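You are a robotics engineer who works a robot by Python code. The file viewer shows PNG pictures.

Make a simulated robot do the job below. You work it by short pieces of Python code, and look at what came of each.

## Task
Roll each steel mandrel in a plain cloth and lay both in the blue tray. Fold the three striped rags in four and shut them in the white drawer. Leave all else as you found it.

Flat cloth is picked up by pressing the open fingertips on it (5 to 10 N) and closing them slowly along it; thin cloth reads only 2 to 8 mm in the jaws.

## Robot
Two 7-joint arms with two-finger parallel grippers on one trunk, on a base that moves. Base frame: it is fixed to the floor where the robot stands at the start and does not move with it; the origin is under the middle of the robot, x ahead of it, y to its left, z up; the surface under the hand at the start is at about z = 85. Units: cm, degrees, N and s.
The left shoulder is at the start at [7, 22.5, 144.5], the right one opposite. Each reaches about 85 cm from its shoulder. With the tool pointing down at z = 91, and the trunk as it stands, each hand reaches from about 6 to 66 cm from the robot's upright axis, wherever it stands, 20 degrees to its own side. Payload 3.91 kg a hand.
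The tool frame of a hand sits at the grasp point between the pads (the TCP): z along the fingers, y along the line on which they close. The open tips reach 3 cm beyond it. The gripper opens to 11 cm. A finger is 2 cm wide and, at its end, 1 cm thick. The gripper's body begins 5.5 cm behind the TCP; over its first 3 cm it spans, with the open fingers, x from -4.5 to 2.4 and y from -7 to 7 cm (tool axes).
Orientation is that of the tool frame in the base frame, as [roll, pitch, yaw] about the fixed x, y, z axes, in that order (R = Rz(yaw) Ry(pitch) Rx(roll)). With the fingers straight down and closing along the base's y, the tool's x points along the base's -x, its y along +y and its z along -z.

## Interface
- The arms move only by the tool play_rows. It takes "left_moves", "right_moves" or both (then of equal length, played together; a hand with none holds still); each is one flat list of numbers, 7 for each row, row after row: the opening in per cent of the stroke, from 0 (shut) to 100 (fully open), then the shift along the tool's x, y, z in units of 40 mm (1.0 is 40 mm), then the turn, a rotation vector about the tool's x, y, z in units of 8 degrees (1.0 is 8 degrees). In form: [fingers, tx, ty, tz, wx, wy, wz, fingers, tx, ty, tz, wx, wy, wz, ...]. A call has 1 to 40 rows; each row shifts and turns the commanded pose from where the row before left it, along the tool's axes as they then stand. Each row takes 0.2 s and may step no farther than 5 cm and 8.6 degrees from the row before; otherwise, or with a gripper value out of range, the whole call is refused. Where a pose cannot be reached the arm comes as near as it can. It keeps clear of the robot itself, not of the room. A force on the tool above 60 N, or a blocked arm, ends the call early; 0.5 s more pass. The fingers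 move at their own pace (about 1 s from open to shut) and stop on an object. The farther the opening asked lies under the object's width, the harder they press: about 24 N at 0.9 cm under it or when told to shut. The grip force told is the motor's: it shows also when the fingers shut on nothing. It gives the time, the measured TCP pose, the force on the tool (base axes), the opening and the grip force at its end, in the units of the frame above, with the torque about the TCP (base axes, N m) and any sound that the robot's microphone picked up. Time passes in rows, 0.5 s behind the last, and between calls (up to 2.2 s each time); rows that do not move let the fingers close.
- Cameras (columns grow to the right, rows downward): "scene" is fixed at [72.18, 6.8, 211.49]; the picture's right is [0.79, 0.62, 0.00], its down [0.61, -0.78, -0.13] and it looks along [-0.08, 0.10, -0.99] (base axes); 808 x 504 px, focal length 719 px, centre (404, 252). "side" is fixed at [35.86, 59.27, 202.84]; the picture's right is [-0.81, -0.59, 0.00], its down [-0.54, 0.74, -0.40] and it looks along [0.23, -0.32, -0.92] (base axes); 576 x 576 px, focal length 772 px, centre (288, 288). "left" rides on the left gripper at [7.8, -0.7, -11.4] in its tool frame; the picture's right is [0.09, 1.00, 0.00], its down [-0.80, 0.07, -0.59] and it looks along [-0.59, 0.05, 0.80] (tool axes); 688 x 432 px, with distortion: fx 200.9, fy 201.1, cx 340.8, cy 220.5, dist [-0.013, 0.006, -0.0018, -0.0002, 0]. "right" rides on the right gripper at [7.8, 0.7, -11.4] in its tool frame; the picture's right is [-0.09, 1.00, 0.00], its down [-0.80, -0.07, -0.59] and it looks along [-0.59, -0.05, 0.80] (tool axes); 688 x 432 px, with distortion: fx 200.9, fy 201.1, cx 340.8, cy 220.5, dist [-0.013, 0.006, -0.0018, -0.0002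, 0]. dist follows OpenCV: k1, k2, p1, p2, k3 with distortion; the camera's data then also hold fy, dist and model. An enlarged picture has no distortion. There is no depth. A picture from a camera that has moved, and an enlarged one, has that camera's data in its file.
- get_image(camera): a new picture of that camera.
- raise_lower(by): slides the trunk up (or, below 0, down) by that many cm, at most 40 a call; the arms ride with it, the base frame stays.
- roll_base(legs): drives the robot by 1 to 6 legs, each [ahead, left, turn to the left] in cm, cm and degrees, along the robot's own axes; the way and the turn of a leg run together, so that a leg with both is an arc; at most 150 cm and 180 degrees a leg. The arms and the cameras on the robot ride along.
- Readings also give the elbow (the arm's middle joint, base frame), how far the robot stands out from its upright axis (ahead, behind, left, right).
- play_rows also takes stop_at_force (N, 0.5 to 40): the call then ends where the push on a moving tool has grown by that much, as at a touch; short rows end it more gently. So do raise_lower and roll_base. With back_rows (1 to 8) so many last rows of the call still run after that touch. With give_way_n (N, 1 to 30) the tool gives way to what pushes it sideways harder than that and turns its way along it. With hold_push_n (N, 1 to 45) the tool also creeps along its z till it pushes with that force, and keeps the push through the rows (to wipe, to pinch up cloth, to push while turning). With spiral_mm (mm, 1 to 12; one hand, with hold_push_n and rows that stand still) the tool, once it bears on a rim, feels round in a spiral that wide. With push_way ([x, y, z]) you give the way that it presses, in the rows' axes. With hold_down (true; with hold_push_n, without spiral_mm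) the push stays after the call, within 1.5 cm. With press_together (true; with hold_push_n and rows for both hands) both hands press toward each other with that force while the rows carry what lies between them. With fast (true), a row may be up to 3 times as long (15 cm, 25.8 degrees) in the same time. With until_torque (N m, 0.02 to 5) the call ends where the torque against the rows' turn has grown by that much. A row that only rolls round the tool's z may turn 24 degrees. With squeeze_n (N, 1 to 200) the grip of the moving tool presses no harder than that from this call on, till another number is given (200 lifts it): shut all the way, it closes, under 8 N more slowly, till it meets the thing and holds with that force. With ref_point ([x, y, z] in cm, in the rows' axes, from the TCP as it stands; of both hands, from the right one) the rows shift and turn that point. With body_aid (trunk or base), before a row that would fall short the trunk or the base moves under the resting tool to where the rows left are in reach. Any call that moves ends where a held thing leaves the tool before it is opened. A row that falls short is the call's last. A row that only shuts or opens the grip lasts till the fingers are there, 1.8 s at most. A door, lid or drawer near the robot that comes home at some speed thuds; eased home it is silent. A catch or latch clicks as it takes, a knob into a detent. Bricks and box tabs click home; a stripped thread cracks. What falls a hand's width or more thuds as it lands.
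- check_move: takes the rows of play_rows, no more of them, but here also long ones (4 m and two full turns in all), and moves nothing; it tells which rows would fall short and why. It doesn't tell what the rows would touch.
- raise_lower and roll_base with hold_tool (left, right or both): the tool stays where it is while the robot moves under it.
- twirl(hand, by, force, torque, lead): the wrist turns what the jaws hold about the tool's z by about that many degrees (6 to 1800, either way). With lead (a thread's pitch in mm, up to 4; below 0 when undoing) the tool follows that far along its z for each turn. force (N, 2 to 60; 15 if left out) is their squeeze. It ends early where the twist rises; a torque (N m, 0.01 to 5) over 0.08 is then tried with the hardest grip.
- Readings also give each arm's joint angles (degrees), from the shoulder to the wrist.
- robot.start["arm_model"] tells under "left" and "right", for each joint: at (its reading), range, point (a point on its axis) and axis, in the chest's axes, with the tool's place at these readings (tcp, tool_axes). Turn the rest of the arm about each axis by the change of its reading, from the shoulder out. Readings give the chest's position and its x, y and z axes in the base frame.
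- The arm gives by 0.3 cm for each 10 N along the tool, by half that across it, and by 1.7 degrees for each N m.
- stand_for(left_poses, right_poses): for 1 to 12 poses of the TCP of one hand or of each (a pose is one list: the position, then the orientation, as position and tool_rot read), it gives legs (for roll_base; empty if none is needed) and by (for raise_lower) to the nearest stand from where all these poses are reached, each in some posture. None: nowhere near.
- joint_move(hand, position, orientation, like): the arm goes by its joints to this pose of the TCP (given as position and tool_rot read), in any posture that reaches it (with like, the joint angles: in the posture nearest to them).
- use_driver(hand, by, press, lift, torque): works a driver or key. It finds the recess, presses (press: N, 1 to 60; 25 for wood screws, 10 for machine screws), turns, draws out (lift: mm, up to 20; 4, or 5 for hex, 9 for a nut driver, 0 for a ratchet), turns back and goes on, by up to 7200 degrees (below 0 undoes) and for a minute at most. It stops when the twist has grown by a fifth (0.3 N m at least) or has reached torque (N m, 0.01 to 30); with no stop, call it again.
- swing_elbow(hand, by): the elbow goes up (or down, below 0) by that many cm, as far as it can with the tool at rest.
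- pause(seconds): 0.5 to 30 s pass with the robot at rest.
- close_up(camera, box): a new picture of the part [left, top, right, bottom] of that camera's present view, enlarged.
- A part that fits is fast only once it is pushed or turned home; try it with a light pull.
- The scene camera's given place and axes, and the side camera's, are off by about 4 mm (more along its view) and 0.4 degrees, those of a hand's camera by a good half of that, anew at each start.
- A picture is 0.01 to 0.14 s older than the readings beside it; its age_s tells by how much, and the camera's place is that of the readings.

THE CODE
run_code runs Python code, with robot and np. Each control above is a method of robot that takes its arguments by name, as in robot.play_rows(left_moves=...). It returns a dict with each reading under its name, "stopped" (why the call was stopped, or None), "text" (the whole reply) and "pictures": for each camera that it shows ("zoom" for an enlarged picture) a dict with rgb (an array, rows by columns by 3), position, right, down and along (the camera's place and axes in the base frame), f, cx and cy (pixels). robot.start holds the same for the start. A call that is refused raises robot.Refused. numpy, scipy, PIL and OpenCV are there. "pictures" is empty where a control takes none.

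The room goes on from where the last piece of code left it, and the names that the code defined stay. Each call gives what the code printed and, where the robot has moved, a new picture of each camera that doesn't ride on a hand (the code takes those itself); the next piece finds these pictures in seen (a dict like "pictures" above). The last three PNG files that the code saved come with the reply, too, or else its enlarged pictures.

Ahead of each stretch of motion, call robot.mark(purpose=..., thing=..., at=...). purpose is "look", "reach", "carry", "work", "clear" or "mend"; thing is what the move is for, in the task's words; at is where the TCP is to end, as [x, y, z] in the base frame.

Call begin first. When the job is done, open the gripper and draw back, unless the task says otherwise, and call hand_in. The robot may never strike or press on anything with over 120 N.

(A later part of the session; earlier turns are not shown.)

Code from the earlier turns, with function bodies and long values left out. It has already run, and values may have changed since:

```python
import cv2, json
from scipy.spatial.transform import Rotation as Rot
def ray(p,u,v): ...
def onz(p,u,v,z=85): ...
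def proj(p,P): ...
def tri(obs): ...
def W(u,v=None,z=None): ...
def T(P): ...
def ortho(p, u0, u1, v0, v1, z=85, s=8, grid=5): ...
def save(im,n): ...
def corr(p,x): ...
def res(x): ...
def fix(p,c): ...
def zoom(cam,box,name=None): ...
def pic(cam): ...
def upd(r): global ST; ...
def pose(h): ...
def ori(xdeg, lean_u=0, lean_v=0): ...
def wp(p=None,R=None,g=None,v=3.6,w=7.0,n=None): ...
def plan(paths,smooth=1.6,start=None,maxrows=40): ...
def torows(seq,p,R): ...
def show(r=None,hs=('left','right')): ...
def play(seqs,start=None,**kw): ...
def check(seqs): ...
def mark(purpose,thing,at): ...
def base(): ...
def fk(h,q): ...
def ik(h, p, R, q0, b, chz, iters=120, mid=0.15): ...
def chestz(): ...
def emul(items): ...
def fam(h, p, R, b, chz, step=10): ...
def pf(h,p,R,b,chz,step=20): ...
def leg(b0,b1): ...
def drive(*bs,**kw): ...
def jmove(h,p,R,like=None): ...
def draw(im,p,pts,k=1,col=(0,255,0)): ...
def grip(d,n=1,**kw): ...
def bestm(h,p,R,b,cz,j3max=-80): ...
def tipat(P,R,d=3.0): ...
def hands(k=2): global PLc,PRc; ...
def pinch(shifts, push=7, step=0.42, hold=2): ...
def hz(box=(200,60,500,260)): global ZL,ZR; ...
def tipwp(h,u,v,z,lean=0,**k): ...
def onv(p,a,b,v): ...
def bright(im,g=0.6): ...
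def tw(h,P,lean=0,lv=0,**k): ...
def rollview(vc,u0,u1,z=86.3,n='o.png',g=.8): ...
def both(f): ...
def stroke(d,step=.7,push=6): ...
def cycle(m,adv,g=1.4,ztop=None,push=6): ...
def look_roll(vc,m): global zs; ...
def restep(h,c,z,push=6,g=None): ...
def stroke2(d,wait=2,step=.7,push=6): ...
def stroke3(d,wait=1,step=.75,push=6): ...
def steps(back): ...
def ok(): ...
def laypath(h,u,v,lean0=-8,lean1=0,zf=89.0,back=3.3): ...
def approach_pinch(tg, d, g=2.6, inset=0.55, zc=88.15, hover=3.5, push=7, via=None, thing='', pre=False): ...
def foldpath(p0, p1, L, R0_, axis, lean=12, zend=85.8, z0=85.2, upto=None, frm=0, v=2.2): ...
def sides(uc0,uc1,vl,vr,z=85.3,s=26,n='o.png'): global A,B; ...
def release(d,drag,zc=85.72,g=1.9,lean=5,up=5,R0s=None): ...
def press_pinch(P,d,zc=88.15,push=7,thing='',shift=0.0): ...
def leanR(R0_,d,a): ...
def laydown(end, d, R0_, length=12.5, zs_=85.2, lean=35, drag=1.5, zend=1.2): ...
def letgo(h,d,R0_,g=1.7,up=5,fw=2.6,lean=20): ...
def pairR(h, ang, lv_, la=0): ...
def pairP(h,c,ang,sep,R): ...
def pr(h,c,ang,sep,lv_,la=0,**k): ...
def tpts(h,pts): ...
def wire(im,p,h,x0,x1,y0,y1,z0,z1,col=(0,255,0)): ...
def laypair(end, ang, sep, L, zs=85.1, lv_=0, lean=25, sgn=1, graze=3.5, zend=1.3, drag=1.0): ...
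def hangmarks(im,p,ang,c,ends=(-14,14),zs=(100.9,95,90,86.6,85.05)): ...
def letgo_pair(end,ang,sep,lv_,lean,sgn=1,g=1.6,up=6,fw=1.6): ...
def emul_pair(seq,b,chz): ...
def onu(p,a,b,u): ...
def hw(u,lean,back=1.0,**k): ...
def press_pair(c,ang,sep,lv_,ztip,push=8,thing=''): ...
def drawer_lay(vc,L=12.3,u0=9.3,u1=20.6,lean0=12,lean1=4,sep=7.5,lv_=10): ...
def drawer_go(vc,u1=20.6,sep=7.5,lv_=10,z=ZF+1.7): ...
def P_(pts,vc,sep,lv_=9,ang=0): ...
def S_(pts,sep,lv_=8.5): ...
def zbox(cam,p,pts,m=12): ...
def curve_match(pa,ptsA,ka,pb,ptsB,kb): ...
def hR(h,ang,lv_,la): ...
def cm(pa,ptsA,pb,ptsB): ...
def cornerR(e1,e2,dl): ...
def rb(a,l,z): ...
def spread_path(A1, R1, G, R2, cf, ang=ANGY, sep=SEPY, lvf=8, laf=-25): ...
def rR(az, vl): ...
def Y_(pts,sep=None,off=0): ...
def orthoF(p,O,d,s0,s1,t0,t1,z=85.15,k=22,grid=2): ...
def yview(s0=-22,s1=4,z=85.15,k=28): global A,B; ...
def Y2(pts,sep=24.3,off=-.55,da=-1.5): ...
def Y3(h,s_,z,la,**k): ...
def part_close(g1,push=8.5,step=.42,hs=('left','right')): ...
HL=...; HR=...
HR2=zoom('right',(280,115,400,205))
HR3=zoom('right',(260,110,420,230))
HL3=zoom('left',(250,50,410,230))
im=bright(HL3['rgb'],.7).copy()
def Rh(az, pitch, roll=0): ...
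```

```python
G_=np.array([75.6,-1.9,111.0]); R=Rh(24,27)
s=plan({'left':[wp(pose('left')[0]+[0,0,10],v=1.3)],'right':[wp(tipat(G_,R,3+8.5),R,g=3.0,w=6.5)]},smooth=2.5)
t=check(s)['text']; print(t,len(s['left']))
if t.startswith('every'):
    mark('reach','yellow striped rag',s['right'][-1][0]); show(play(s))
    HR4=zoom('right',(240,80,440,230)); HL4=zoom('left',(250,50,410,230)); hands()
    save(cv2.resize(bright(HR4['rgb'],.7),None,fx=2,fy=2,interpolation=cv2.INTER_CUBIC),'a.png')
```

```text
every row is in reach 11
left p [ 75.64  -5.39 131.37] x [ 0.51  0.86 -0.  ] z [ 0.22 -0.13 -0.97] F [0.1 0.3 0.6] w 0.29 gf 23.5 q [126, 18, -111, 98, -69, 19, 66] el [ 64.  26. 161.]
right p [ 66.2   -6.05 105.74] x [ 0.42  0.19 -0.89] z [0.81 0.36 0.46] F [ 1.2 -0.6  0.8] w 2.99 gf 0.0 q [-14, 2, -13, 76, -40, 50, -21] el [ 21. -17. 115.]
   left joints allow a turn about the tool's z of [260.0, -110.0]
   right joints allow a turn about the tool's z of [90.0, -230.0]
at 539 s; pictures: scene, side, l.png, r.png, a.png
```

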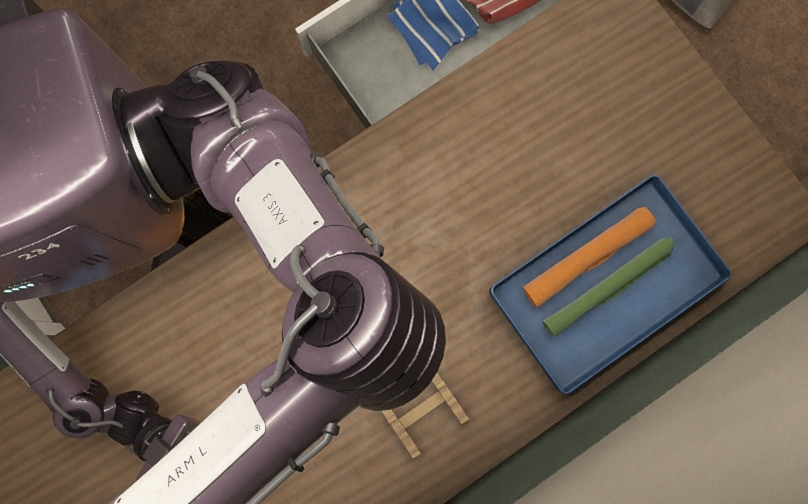

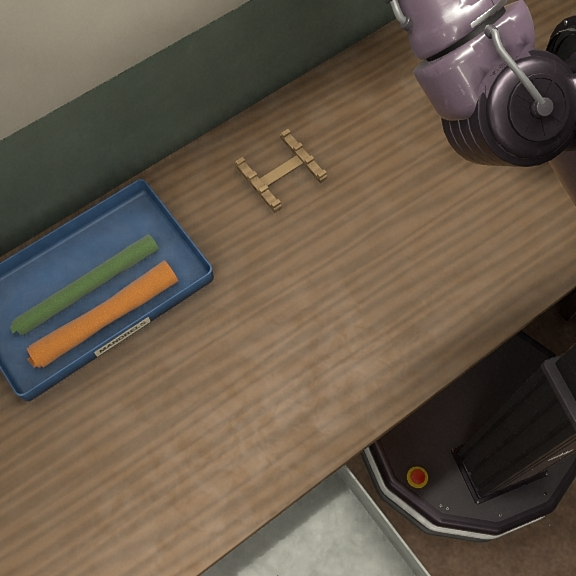

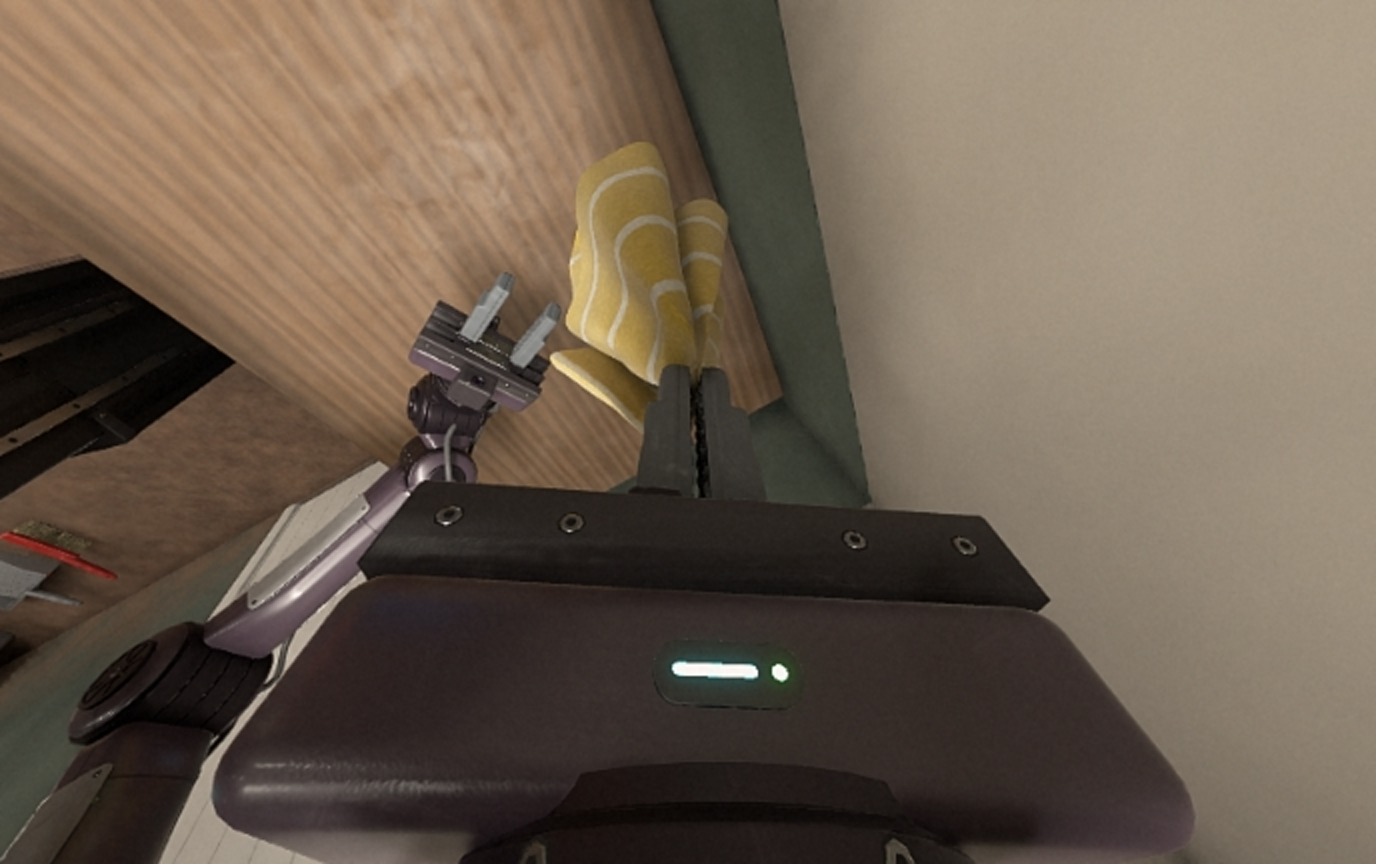

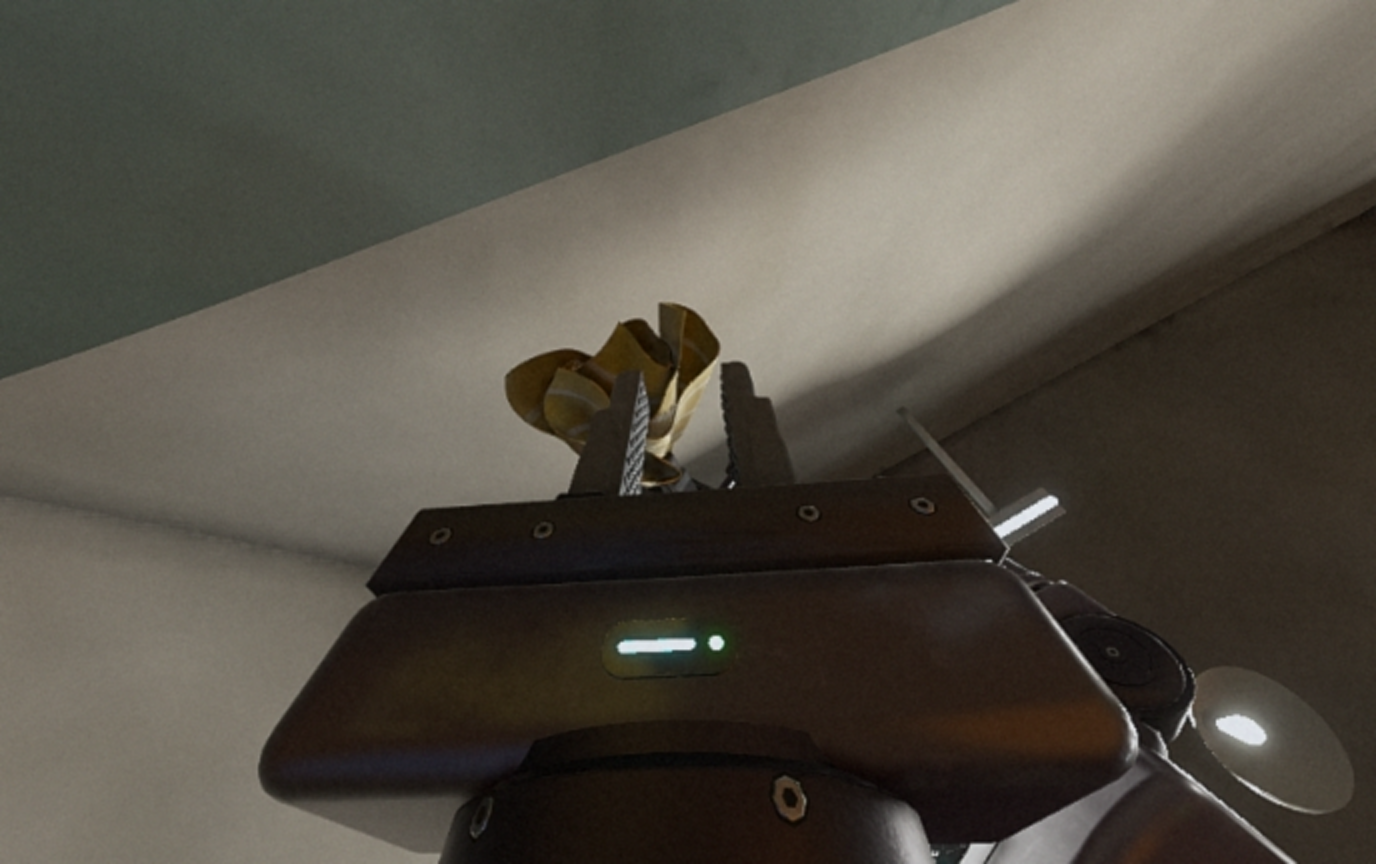

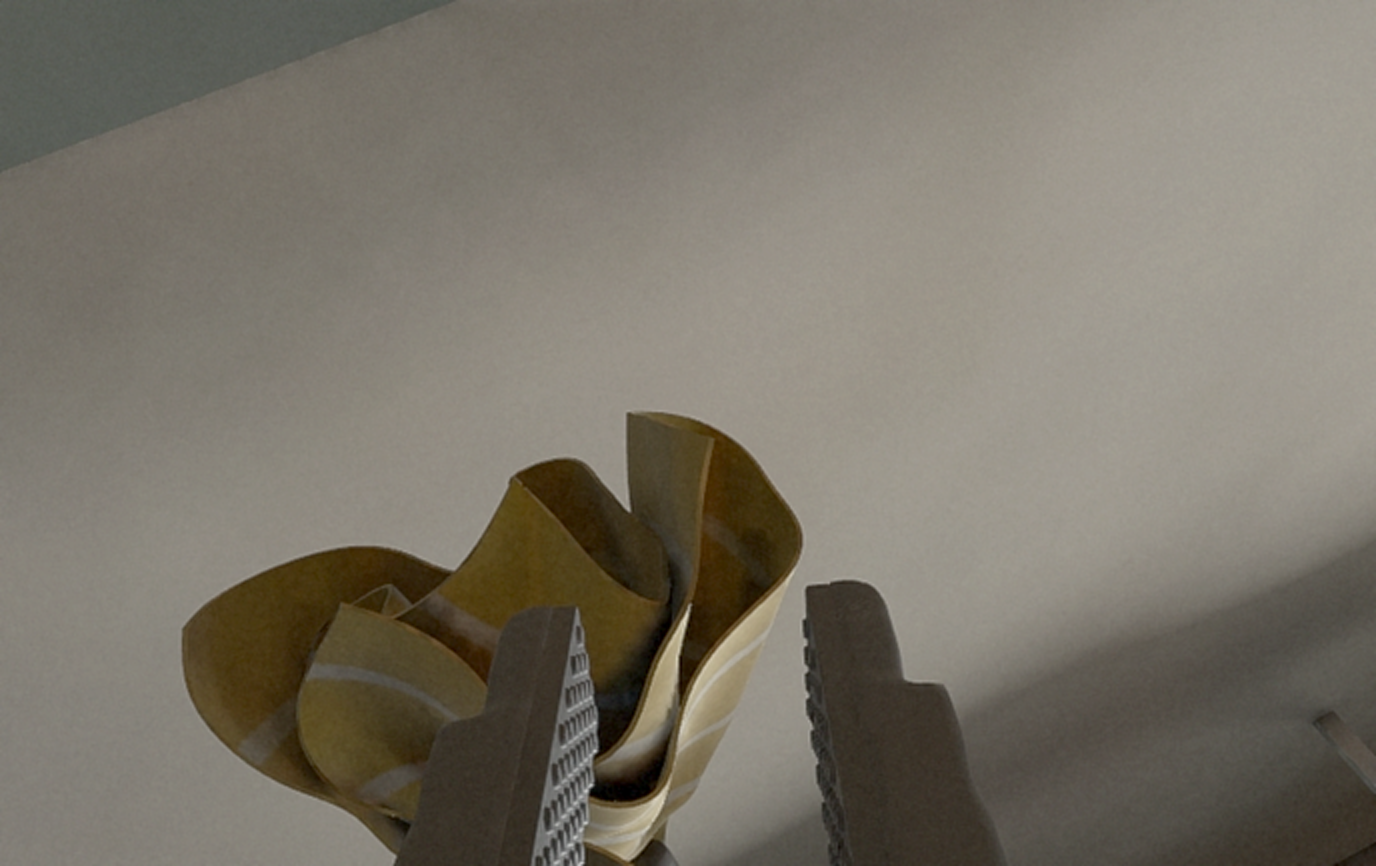

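```python
H3=dict(HR3); H3['position']=HR3['position']+W(pose('left')[0]-np.array([75.785,-5.335,121.33]))
X,e=tri([(H3,437.5,60),(HR4,356.5,219)]); K4=T(X); print('K4',K4.round(2),np.round(e,2))
X,e=tri([(H3,343,80),(HR4,257.5,239.5)]); K3=T(X); print('K3',K3.round(2),np.round(e,2))
X,e=tri([(H3,245,110),(HR4,171,301.5)]); K2=T(X); print('K2',K2.round(2),np.round(e,2))
print('near edge')
cm(HR4,[(353,245),(350,270),(346,300),(333,330),(319,362),(300,380)],H3,[(437.5,60),(431,75),(425,95),(410,118),(392,138),(378,160),(362,173),(340,186)])
HR5=zoom('right',(300,140,380,210)); save(cv2.resize(bright(HR5['rgb'],.55),None,fx=2,fy=2,interpolation=cv2.INTER_CUBIC),'a.png')
save(cv2.resize(bright(HR2['rgb'],.6),None,fx=2,fy=2,interpolation=cv2.INTER_CUBIC),'b.png')
```

```text
K4 [ 74.27  -2.02 109.52] [0.06 0.06]
K3 [ 75.54  -5.48 109.84] [0.02 0.02]
K2 [ 75.37  -9.37 110.85] [0.04 0.04]
near edge
   [ 73.58  -2.48 109.97] 0.0
   [ 73.1   -2.9  110.62] 0.0
   [ 72.47  -3.45 111.37] 0.0
   [ 72.06  -4.3  112.25] 0.0
   [ 71.61  -5.25 113.22] 0.0
   [ 71.62  -6.19 113.89] 0.01
at 539 s; pictures: a.png, b.png
```

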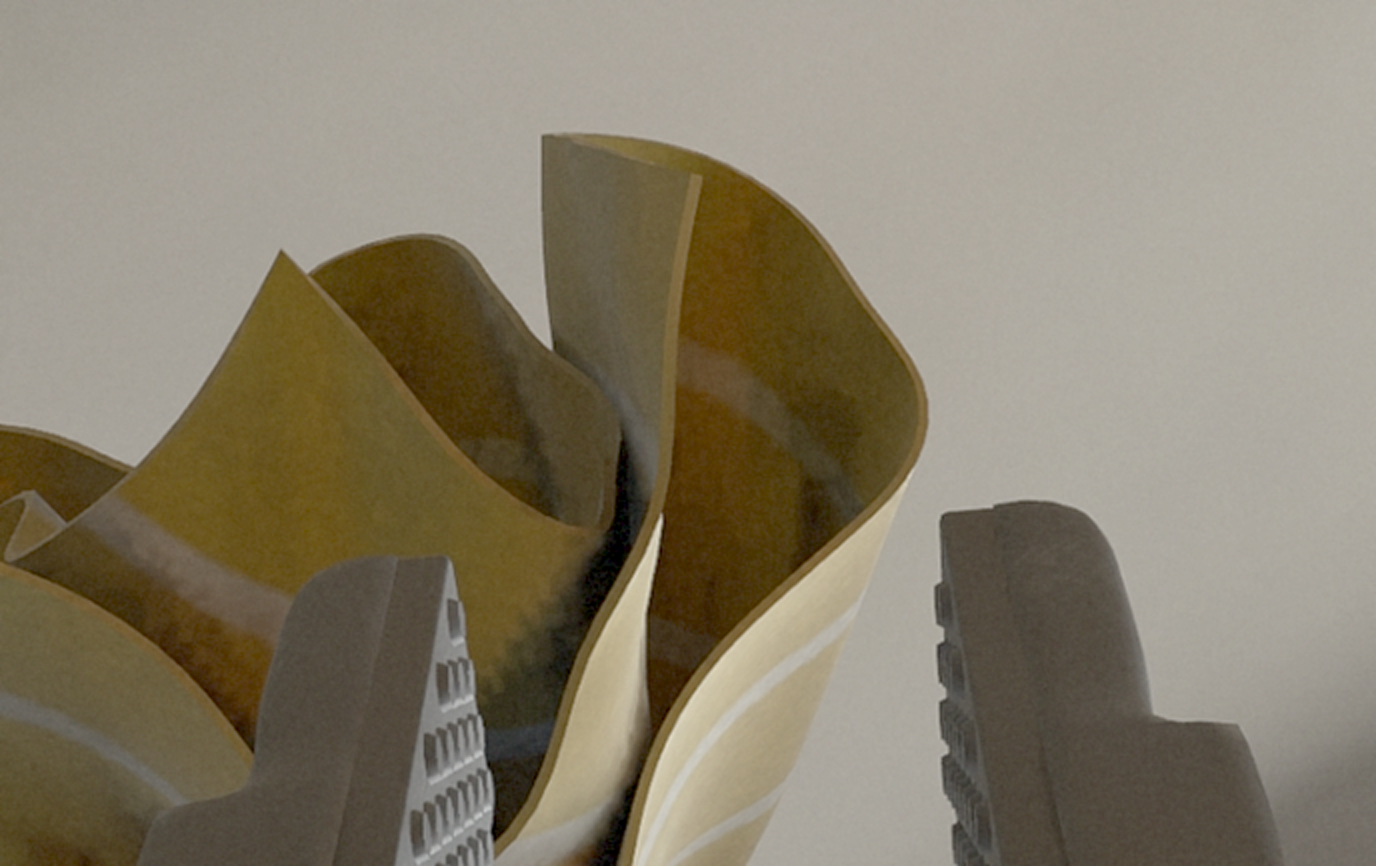

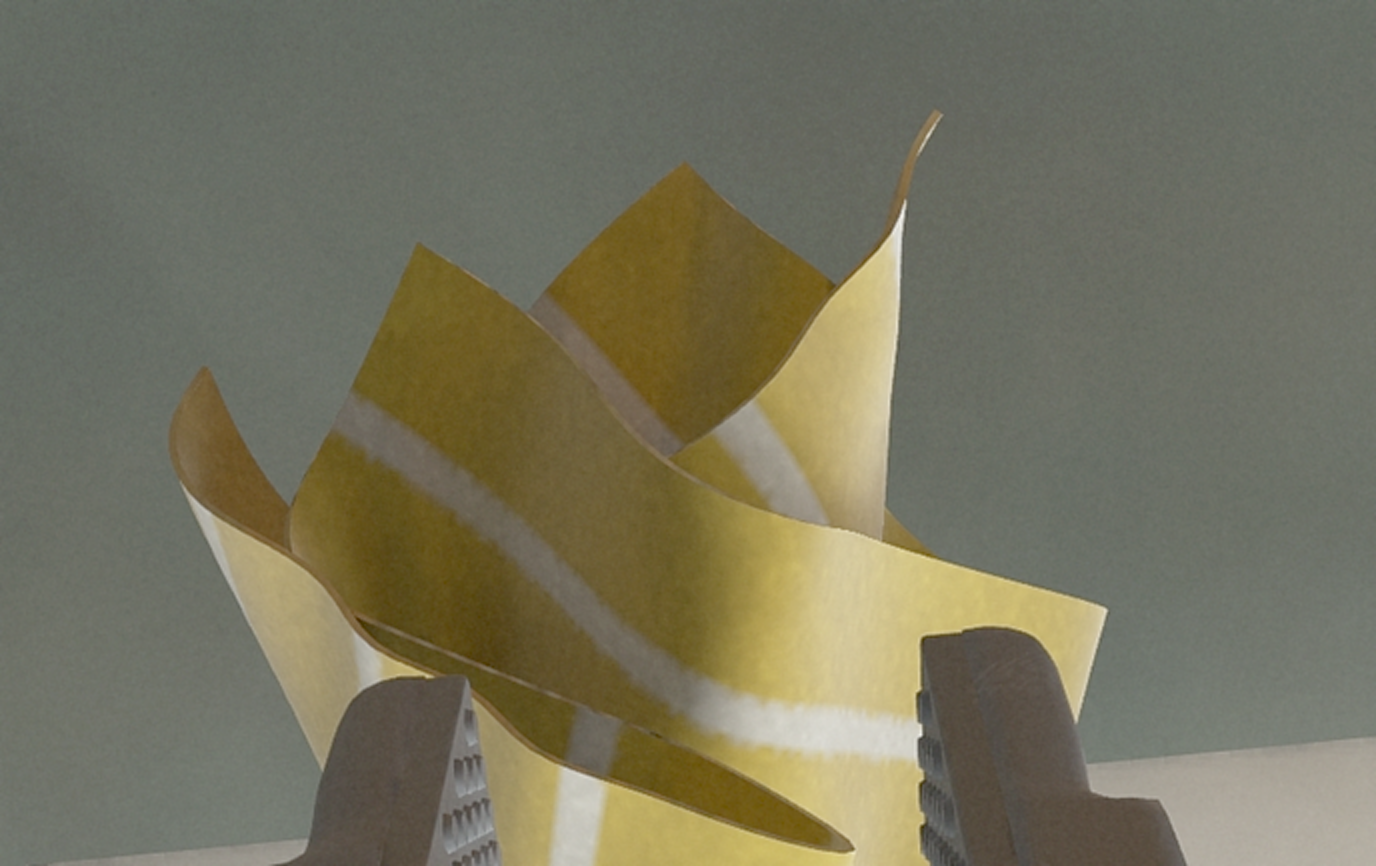

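```python
e1=np.array([72.6,-3.33,111.2])-K4; e1/=np.linalg.norm(e1)
o=T(HR5['position']); d=T(ray(HR5,271.5,68.5)); 
tt=((K4-o)@e1)/(d@e1); Cr=o+tt*d; e2=Cr-K4; print('crease',Cr.round(2),np.linalg.norm(e2)); e2/=np.linalg.norm(e2); print(e1.round(2),e2.round(2),np.cross(e1,e2).round(2), proj(H3,W(Cr)))
print('K3 edge'); cm(HR5,[(160,145),(185,180),(210,210),(240,240),(270,256),(298,263)],H3,[(343,80),(360,95),(380,110),(398,124),(410,160),(420,212),(432,228)])
Rg=cornerR(e1,e2,0); print(Rg.as_matrix().round(2), np.degrees((pose('right')[1].inv()*Rg).as_rotvec()).round(0))
Gt=K4+1.7*e1+1.65*e2; print(Gt)
M=Rg.as_matrix()
for nm,P in [('K3',K3),('K2',K2),('crease',Cr)]: print(nm,((P-Gt)@M).round(2))
```

```text
crease [ 73.31  -3.9  107.09] 3.2253924015599074
[-0.62 -0.49  0.62] [-0.3  -0.59 -0.75] [ 0.73 -0.65  0.22] [393.75626055 -21.03462754]
K3 edge
   [ 75.46  -5.49 109.86] 0.01
   [ 74.85  -5.37 110.24] 0.0
   [ 74.35  -5.18 110.64] 0.0
   [ 73.83  -4.9  111.08] 0.0
   [ 73.56  -4.49 111.5 ] 0.0
   [ 73.47  -4.03 111.9 ] 0.0
[[ 0.62  0.73 -0.3 ]
 [ 0.49 -0.65 -0.59]
 [-0.62  0.22 -0.75]] [149.   8.  34.]
[ 72.7287921   -3.80736416 109.3322111 ]
K3 [ 0.6   3.25 -0.24]
K2 [-2.02  5.86  1.33]
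crease [1.7  0.   1.58]
at 539 s; pictures: none, as the robot has not moved
```

```python
for u in np.arange(75,81,.75):
    P=onu(HR5,271.5,68.5,u); v_=P-K4; print(P.round(2),proj(H3,W(P)).round(0),round(np.linalg.norm(v_),2),round(v_@e1/np.linalg.norm(v_),2))
print('wedge',[ (proj(H3,W(onu(HR2,*p,78)))).round(0) for p in [(443,255),(467,277)]])
print('outer lobe'); cm(HR5,[(463,200),(450,240),(400,290),(350,335),(320,400)],H3,[(500,247),(470,237),(440,228),(400,217),(360,206),(335,188),(305,160)])
```

```text
[ 75.    -3.39 108.79] [397.  45.] 1.72 -0.14
[ 75.75  -3.16 109.54] [399.  72.] 1.87 -0.19
[ 76.5   -2.93 110.29] [400.  96.] 2.53 -0.18
[ 77.25  -2.7  111.04] [401. 120.] 3.42 -0.17
[ 78.    -2.47 111.79] [402. 142.] 4.39 -0.15
[ 78.75  -2.24 112.54] [403. 162.] 5.41 -0.14
[ 79.5   -2.01 113.29] [404. 182.] 6.45 -0.14
[ 80.25  -1.78 114.05] [405. 200.] 7.5 -0.13
wedge [array([404., -40.]), array([423., -20.])]
outer lobe
   [ 76.6   1.1 116.5] 0.01
   [ 75.63   0.25 116.36] 0.01
   [ 74.65  -1.53 115.88] 0.01
   [ 73.88  -3.08 115.5 ] 0.01
   [ 72.62  -4.39 115.27] 0.01
at 539 s; pictures: none, as the robot has not moved
```

```python
e2=np.array([.74,.04,.67]); e2-=e1*(e2@e1); e2/=np.linalg.norm(e2); Rg=cornerR(e1,e2,3); M=Rg.as_matrix(); print(M.round(2))
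Gt=K4+1.4*e1+1.6*e2+.3*M[:,1]; print(Gt.round(2))
s=plan({'right':[wp(tipat(Gt,Rg,3+3.0),Rg,g=2.2,v=1.6,w=6)]},smooth=2)
t=check(s)['text']; print(t,len(s['right']))
if t.startswith('every'):
    mark('reach','yellow striped rag',tipat(Gt,Rg)); show(play(s))
    HR6=zoom('right',(280,130,400,240)); HL4=zoom('left',(250,50,410,230))
    im=cv2.resize(bright(HR6['rgb'],.6),None,fx=2,fy=2,interpolation=cv2.INTER_CUBIC)
    draw(im,HR6,[K4,K4+2*e1,K4+2*e2,K4+4*e2],k=2); draw(im,HR6,[Gt+a*M[:,0]+b_*M[:,1] for a in (-1,1) for b_ in (-1.1,1.1)],k=2,col=(255,0,0))
    save(im,'a.png'); save(bright(HL4['rgb'],.7),'b.png')
```

```text
[[ 0.58 -0.35  0.74]
 [ 0.48  0.87  0.04]
 [-0.66  0.34  0.68]]
[ 74.43  -2.42 111.63]
every row is in reach 7
left p [ 75.77  -5.31 131.36] x [ 0.51  0.86 -0.  ] z [ 0.22 -0.13 -0.97] F [0.3 0.1 1.3] w 0.29 gf 23.3 q [126, 18, -111, 98, -69, 18, 66] el [ 64.  26. 161.]
right p [ 70.05  -2.63 107.6 ] x [ 0.58  0.48 -0.66] z [0.74 0.04 0.68] F [ 1.6 -2.4  1.2] w 2.09 gf 0.1 q [-5, -8, -25, 60, -9, 74, 7] el [ 27. -12. 115.]
   right joints allow a turn about the tool's z of [10.0, -100.0]
at 542 s; pictures: scene, side, a.png, b.png
```

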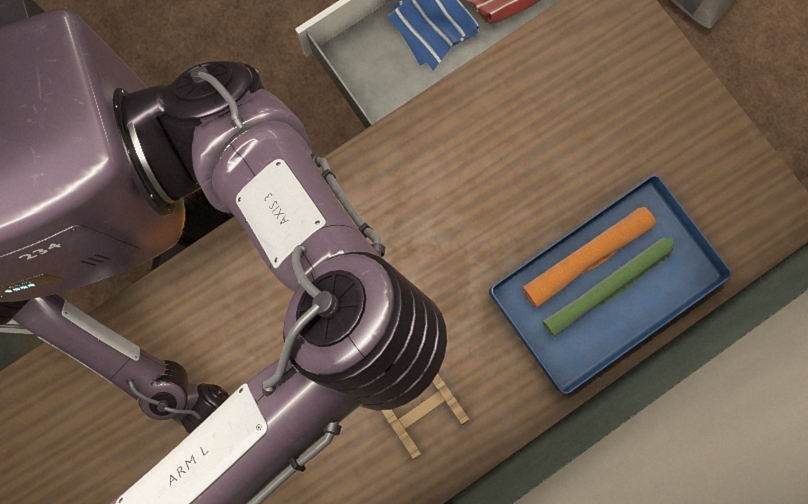

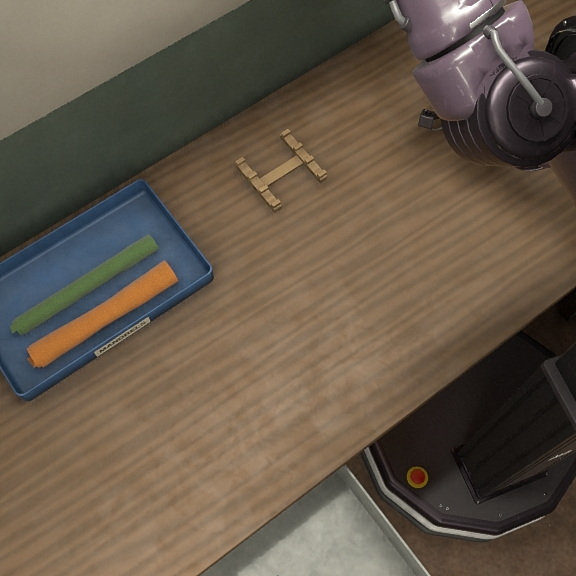

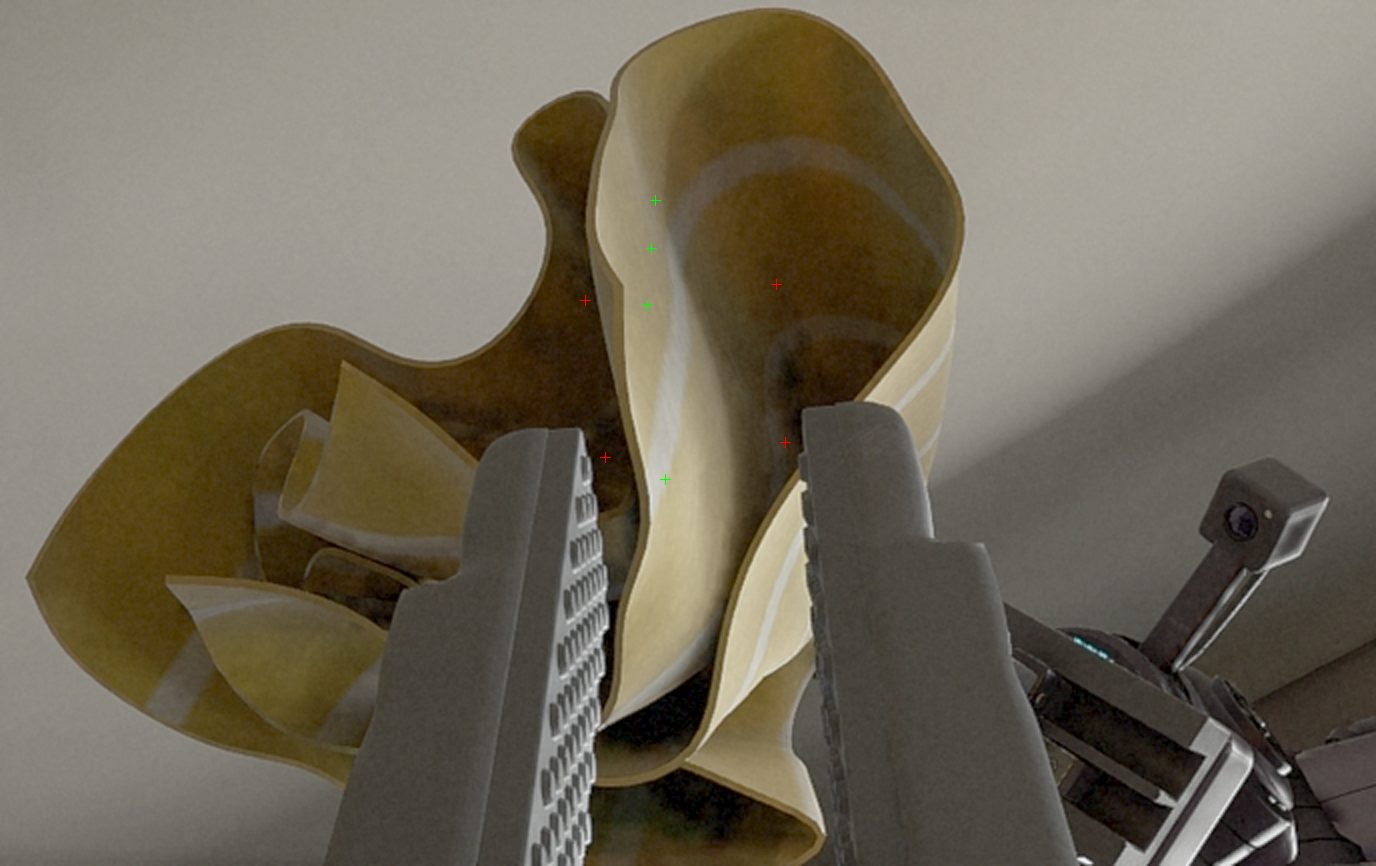

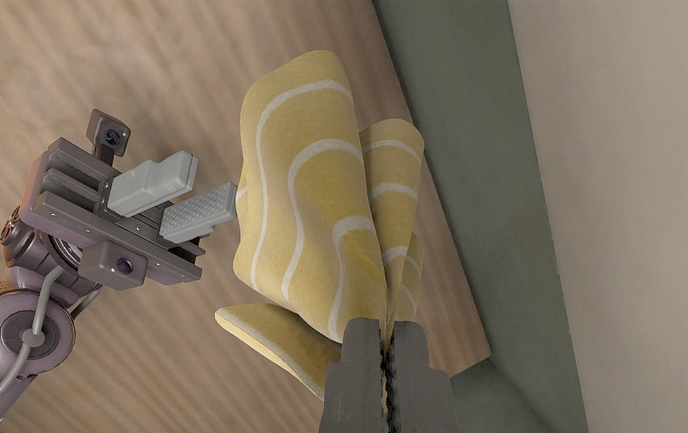

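```python
H4=dict(HR4); H4['position']=HR4['position']+W(np.array([.13,.08,0])); H3b=dict(H3); H3b['position']=H3['position']+W(np.array([.13,.08,0]))
X,e=tri([(H3b,437.5,60),(H4,356.5,219),(HR6,311,142.5)]); print(T(X).round(2),np.round(e,2),proj(HR6,W(K4))*2)
Gt2=Gt-.3*M[:,1]+.1*M[:,0]+.1*M[:,2]
s=plan({'right':[wp(tipat(Gt2,Rg,3+2.2),Rg,v=.8),wp(tipat(Gt2,Rg),Rg,v=1.0),wp(n=1)]},smooth=1)
t=check(s)['text']; print(t,len(s['right']))
if t.startswith('every'):
    mark('reach','yellow striped rag',tipat(Gt2,Rg)); play(s); show(grip({'right':0}),hs=('right',))
    HR7=zoom('right',(280,130,400,240)); HL4=zoom('left',(230,50,390,230))
    save(cv2.resize(bright(HR7['rgb'],.6),None,fx=2,fy=2,interpolation=cv2.INTER_CUBIC),'a.png'); save(bright(HL4['rgb'],.7),'b.png')
```

```text
[ 74.46  -1.99 109.47] [0.05 0.15 0.18] [646.44202864 304.81532111]
every row is in reach 6
right p [ 72.4   -2.72 109.52] x [ 0.58  0.48 -0.66] z [0.74 0.04 0.68] F [ 2.8 -1.7  2.5] w 0.2 gf 23.8 q [-3, -8, -30, 62, 8, 70, 20] el [ 28. -13. 115.]
   left_mean force [0.16, -0.08, 1.11]
   right_mean force [2.15, -2.57, 2.52]
   right joints allow a turn about the tool's z of [0.0, -70.0]
at 546 s; pictures: scene, side, a.png, b.png
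```

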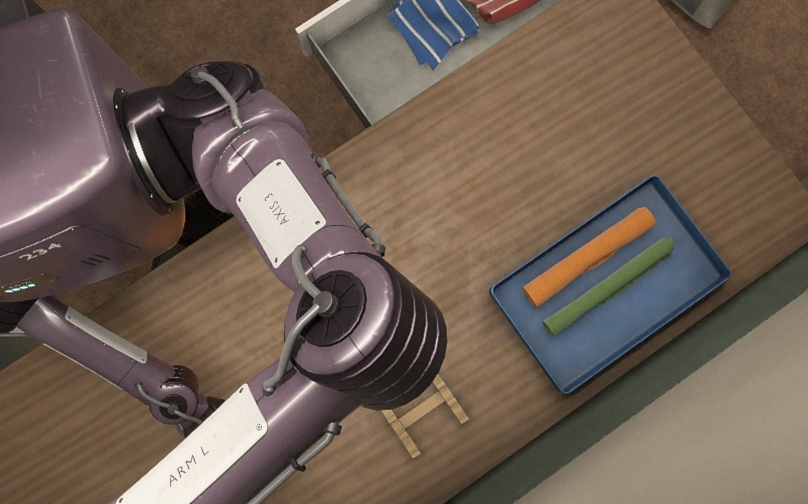

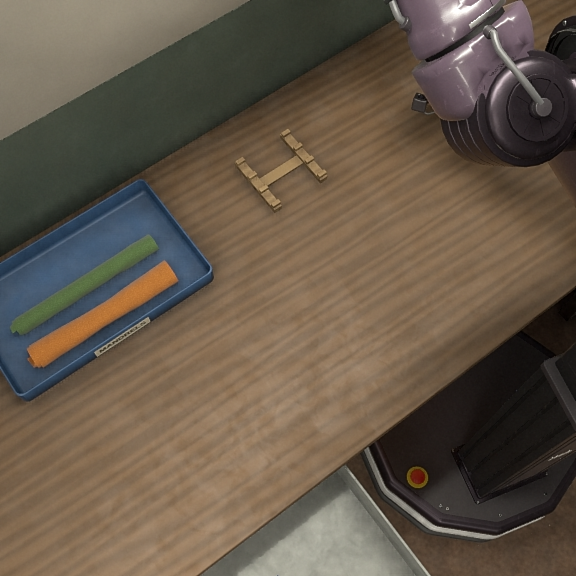

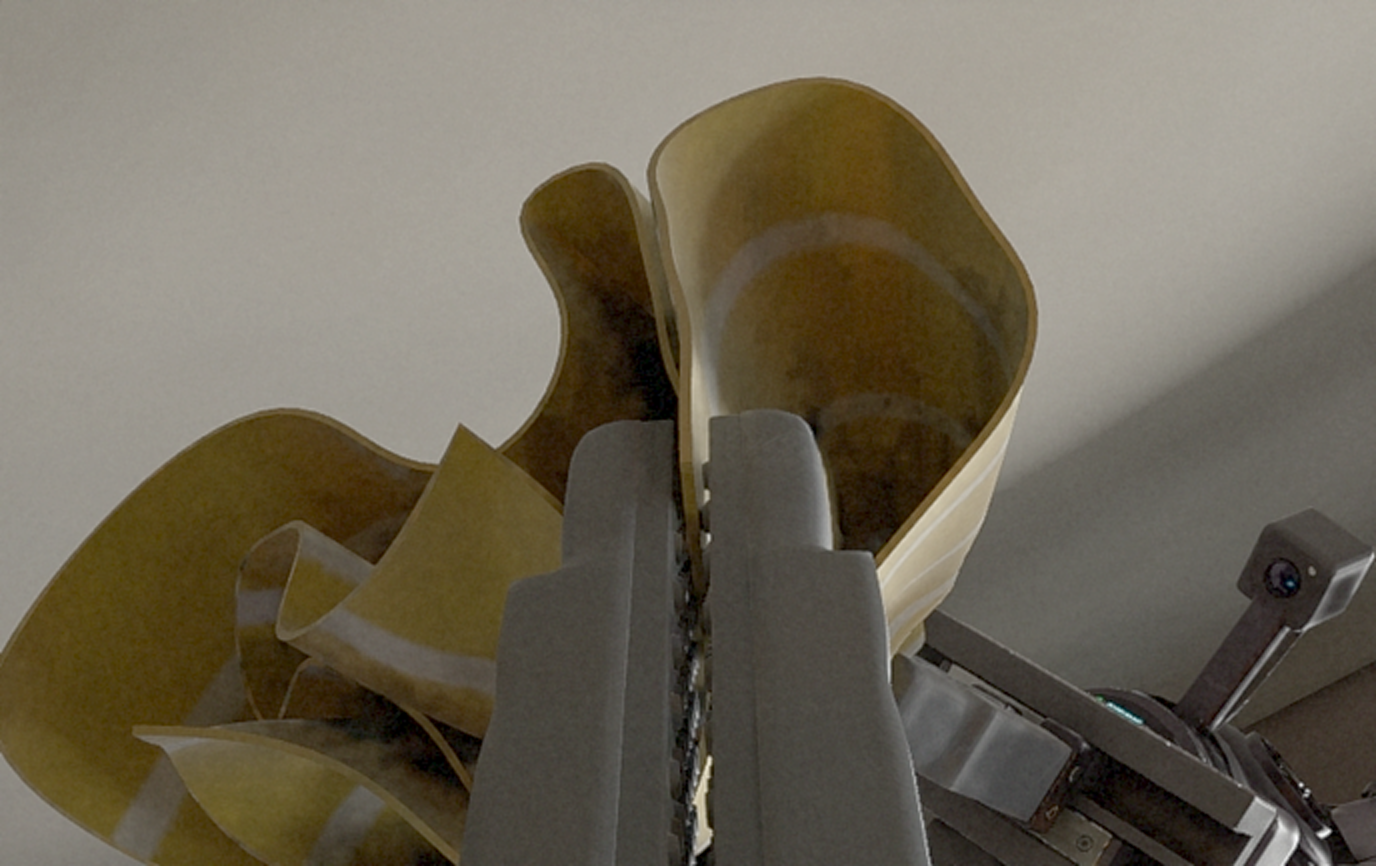

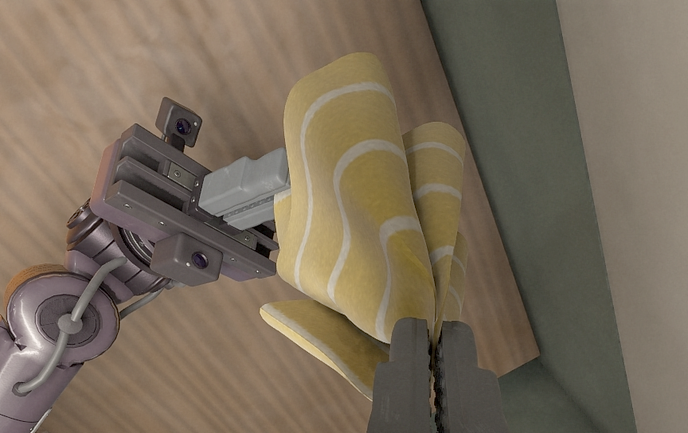

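```python
def lift_path(tp,Rf):
    Ra=Rh(8,22,-20); Rb=Rh(5,0,-35); 
    return [wp(tipat((68,-3.6,113.5),Ra),Ra,v=2.2,w=6.5),wp(tipat((63.5,-7,120),Rb),Rb,v=2.6,w=6.5)],[wp(tipat(tp,Rf),Rf,v=2.8,w=7)]
print(np.degrees((Rh(2.9,42.5).inv()*pose('right')[1]).as_rotvec()).round(1))
for la in (-25,-40,-55):
  for lv in (8,25):
    for tp in [(68,-14,126.5),(72,-16,126.5)]:
        Rf=pairR('right',-20,lv,la); a,b_=lift_path(tp,Rf)
        s=plan({'right':a+b_}); print(la,lv,tp,len(s['right']),np.degrees((Rh(-20,-90-la).inv()*Rf).as_rotvec()).round(0),check(s)['text'][:200])
```

```text
[-0.2  0.1 26.9]
-25 8 (68, -14, 126.5) 24 [ -6.  -6. -90.] right hand would fall short: row 14, 15, 16, 17, 18, 19, 20, 21, 22, 23, 24 (row 14: the arm would meet the robot's body; short by 0.7 cm and 4.0 degrees; another posture of the arm reaches the last p
-25 8 (72, -16, 126.5) 24 [ -6.  -6. -90.] right hand would fall short: row 14, 16, 17, 18, 19, 20, 21, 22, 23, 24 (row 14: the arm would meet the robot's body; short by 0.8 cm and 4.0 degrees; another posture of the arm reaches the last pose;
-25 25 (68, -14, 126.5) 23 [-20. -20. -88.] right hand would fall short: row 14, 16, 17, 18, 19, 20, 21, 22, 23 (row 14: the arm would meet the robot's body; short by 0.5 cm and 2.0 degrees; another posture of the arm reaches the last pose; wit
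-25 25 (72, -16, 126.5) 23 [-20. -20. -88.] right hand would fall short: row 14 (row 14: the arm would meet the robot's body; short by 0.5 cm and 2.0 degrees; another posture of the arm reaches the last pose; with body_aid the robot looks for a
-40 8 (68, -14, 126.5) 23 [ -6.  -6. -90.] right hand would fall short: row 14, 15, 16, 17, 18, 19, 20, 21, 22, 23 (row 14: the arm would meet the robot's body; short by 0.6 cm and 3.0 degrees; another posture of the arm reaches the last pose;
-40 8 (72, -16, 126.5) 23 [ -6.  -6. -90.] right hand would fall short: row 14, 16, 17, 18, 19, 20, 21, 22, 23 (row 14: the arm would meet the robot's body; short by 0.7 cm and 3.0 degrees; another posture of the arm reaches the last pose; wit
-40 25 (68, -14, 126.5) 22 [-20. -20. -88.] right hand would fall short: row 14, 16, 17, 18, 19, 20, 21, 22 (row 14: the arm would meet the robot's body; short by 0.4 cm and 2.0 degrees; another posture of the arm reaches the last pose; with bo
-40 25 (72, -16, 126.5) 22 [-20. -20. -88.] right hand would fall short: row 14 (row 14: the arm would meet the robot's body; short by 0.3 cm and 1.0 degrees; another posture of the arm reaches the last pose; with body_aid the robot looks for a
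-55 8 (68, -14, 126.5) 22 [ -6.  -6. -90.] right hand would fall short: row 14, 15, 16, 17, 18, 19, 20, 21, 22 (row 14: the arm would meet the robot's body; short by 0.6 cm and 3.0 degrees; another posture of the arm reaches the last pose; wit
-55 8 (72, -16, 126.5) 22 [ -6.  -6. -90.] right hand would fall short: row 14, 16, 17, 18, 19, 20, 21, 22 (row 14: the arm would meet the robot's body; short by 0.7 cm and 3.0 degrees; another posture of the arm reaches the last pose; with bo
-55 25 (68, -14, 126.5) 21 [-20. -20. -88.] right hand would fall short: row 14, 16, 17, 18, 19, 20, 21 (row 14: the arm would meet the robot's body; short by 0.5 cm and 2.0 degrees; another posture of the arm reaches the last pose; with body_a
-55 25 (72, -16, 126.5) 21 [-20. -20. -88.] right hand would fall short: row 14 (row 14: the arm would meet the robot's body; short by 0.5 cm and 2.0 degrees; another posture of the arm reaches the last pose; with body_aid the robot looks for a
at 546 s; pictures: scene, side
```

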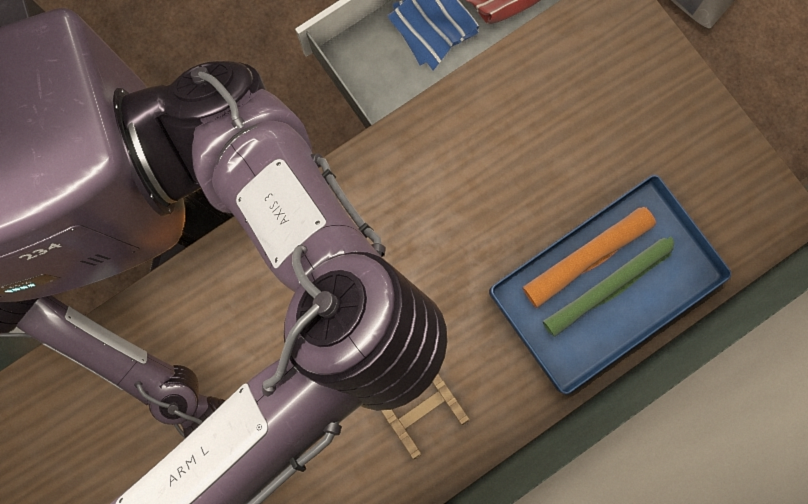

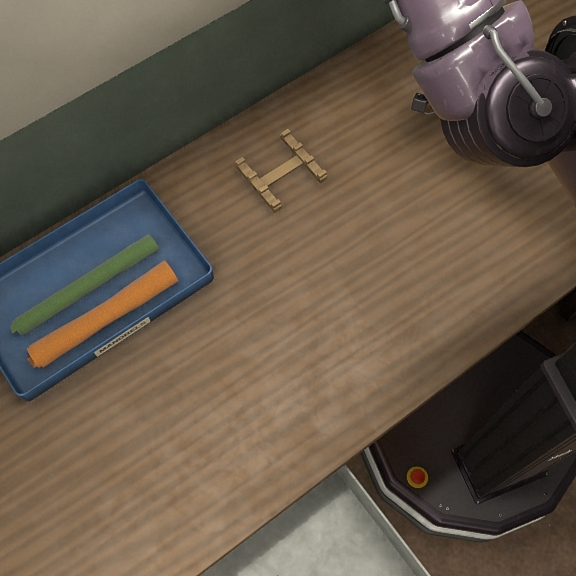

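```python
pL,RL=pose('left'); tL=pL+3*RL.as_matrix()[:,2]
def ph1(tb=(69.5,-9,120.5),tl=(81.5,-2.5,126)):
    Ra=Rh(5,20,0); Rb=Rh(5,-12,-35)
    return {'right':[wp(tipat((70.5,-3.6,113.5),Ra),Ra,v=2.2,w=6.5),wp(tipat(tb,Rb),Rb,v=2.6,w=6.5)],
            'left':[wp(tipat((79,-4.5,126),RL),RL,v=2),wp(tipat(tl,RL),RL,v=2)]}
for tl in [(81.5,-2.5,126),(81,0,125)]:
  for la,lv,tp in [(-25,25,(72,-16,126.5)),(-40,15,(73,-16,126.5)),(-40,25,(72,-14,126.5)),(-25,15,(74,-16,126.5))]:
    P=ph1(tl=tl); Rf=pairR('right',-20,lv,la)
    P['right'].append(wp(tipat(tp,Rf),Rf,v=2.8,w=7)); P['left'].append(wp(tipat((77,9,123),RL),RL))
    s=plan(P); print(tl,la,lv,tp,len(s['right']),check(s)['text'][:260])
# left hand corner poses, mirrored from the earlier right-hand one
def rL(az,vl): return pairR('left',az-90,vl,0)
print(rL(130,70).as_matrix().round(2), Rh(-50,-20).as_matrix().round(2))
for az in (-10,-30,-50,-70,-90,-110):
  for pit in (-10,-30):
    R=Rh(az,pit); s=plan({'left':[wp(tipat((77,9,123),RL),RL),wp(tipat((72,-14,99),R,16),R),wp(tipat((72,-14,99),R),R)]}); print(az,pit,check(s)['text'][:260])
```

```text
(81.5, -2.5, 126) -25 25 (72, -16, 126.5) 22 every row is in reach
(81.5, -2.5, 126) -40 15 (73, -16, 126.5) 22 every row is in reach
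(81.5, -2.5, 126) -40 25 (72, -14, 126.5) 21 every row is in reach
(81.5, -2.5, 126) -25 15 (74, -16, 126.5) 23 every row is in reach
(81, 0, 125) -25 25 (72, -16, 126.5) 22 every row is in reach
(81, 0, 125) -40 15 (73, -16, 126.5) 22 every row is in reach
(81, 0, 125) -40 25 (72, -14, 126.5) 21 every row is in reach
(81, 0, 125) -25 15 (74, -16, 126.5) 23 every row is in reach
[[-0.22  0.77  0.6 ]
 [ 0.26  0.64 -0.72]
 [-0.94 -0.   -0.34]] [[-0.22  0.77  0.6 ]
 [ 0.26  0.64 -0.72]
 [-0.94  0.   -0.34]]
-10 -10 left hand would fall short: row 19, 20, 21, 22, 23, 24, 25, 26, 27 (row 19: the arm would meet the other arm; short by 0.5 cm and 2.0 degrees; the last pose is in reach with the trunk moved by -10.0 cm; with body_aid the robot looks for a place from which the 
-10 -30 left hand would fall short: row 16, 17, 18, 19, 20, 21 (row 16: joint 5, 7 at its end (1 is at the shoulder); short by 0.3 cm and 1.0 degrees; another posture of the arm reaches the last pose; with body_aid the robot looks for a place from which the rows are i
-30 -10 left hand would fall short: row 18, 19, 20, 21, 22, 25 (row 18: the arm would meet the other arm; short by 0.4 cm and 1.0 degrees; the last pose is in reach with the trunk moved by -15.0 cm; with body_aid the robot looks for a place from which the rows are in 
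-30 -30 left hand would fall short: row 20, 21, 22, 23, 24 (row 20: the arm would meet the other arm; short by 0.5 cm and 1.0 degrees; the last pose is in reach with the trunk moved by -10.0 cm; with body_aid the robot looks for a place from which the rows are in reac
-50 -10 left hand would fall short: row 19, 20, 21, 22, 23, 24 (row 19: the arm would meet the other arm; short by 1.3 cm and 4.0 degrees; the last pose is in reach with the trunk moved by -15.0 cm; with body_aid the robot looks for a place from which the rows are in 
-50 -30 left hand would fall short: row 21, 22 (row 21: the arm would meet the other arm; short by 2.4 cm and 0.0 degrees; the last pose is in reach with the trunk moved by -5.0 cm; with body_aid the robot looks for a place from which the rows are in reach)
-70 -10 left hand would fall short: row 20, 21, 22, 23 (row 20: the arm would meet the other arm; short by 1.4 cm and 0.0 degrees; the last pose is in reach with the trunk moved by -10.0 cm; with body_aid the robot looks for a place from which the rows are in reach)
-70 -30 left hand would fall short: row 19, 20 (row 19: the arm would meet the other arm; short by 3.1 cm and 0.0 degrees; the last pose is in reach with the trunk moved by -5.0 cm; with body_aid the robot looks for a place from which the rows are in reach)
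-90 -10 every row is in reach
-90 -30 left hand would fall short: row 19 (row 19: the arm would meet the other arm; short by 1.0 cm and 0.0 degrees; the last pose is in reach with the trunk moved by -5.0 cm; with body_aid the robot looks for a place from which the rows are in reach)
-110 -10 every row is in reach
-110 -30 every row is in reach
at 546 s; pictures: scene, side
```

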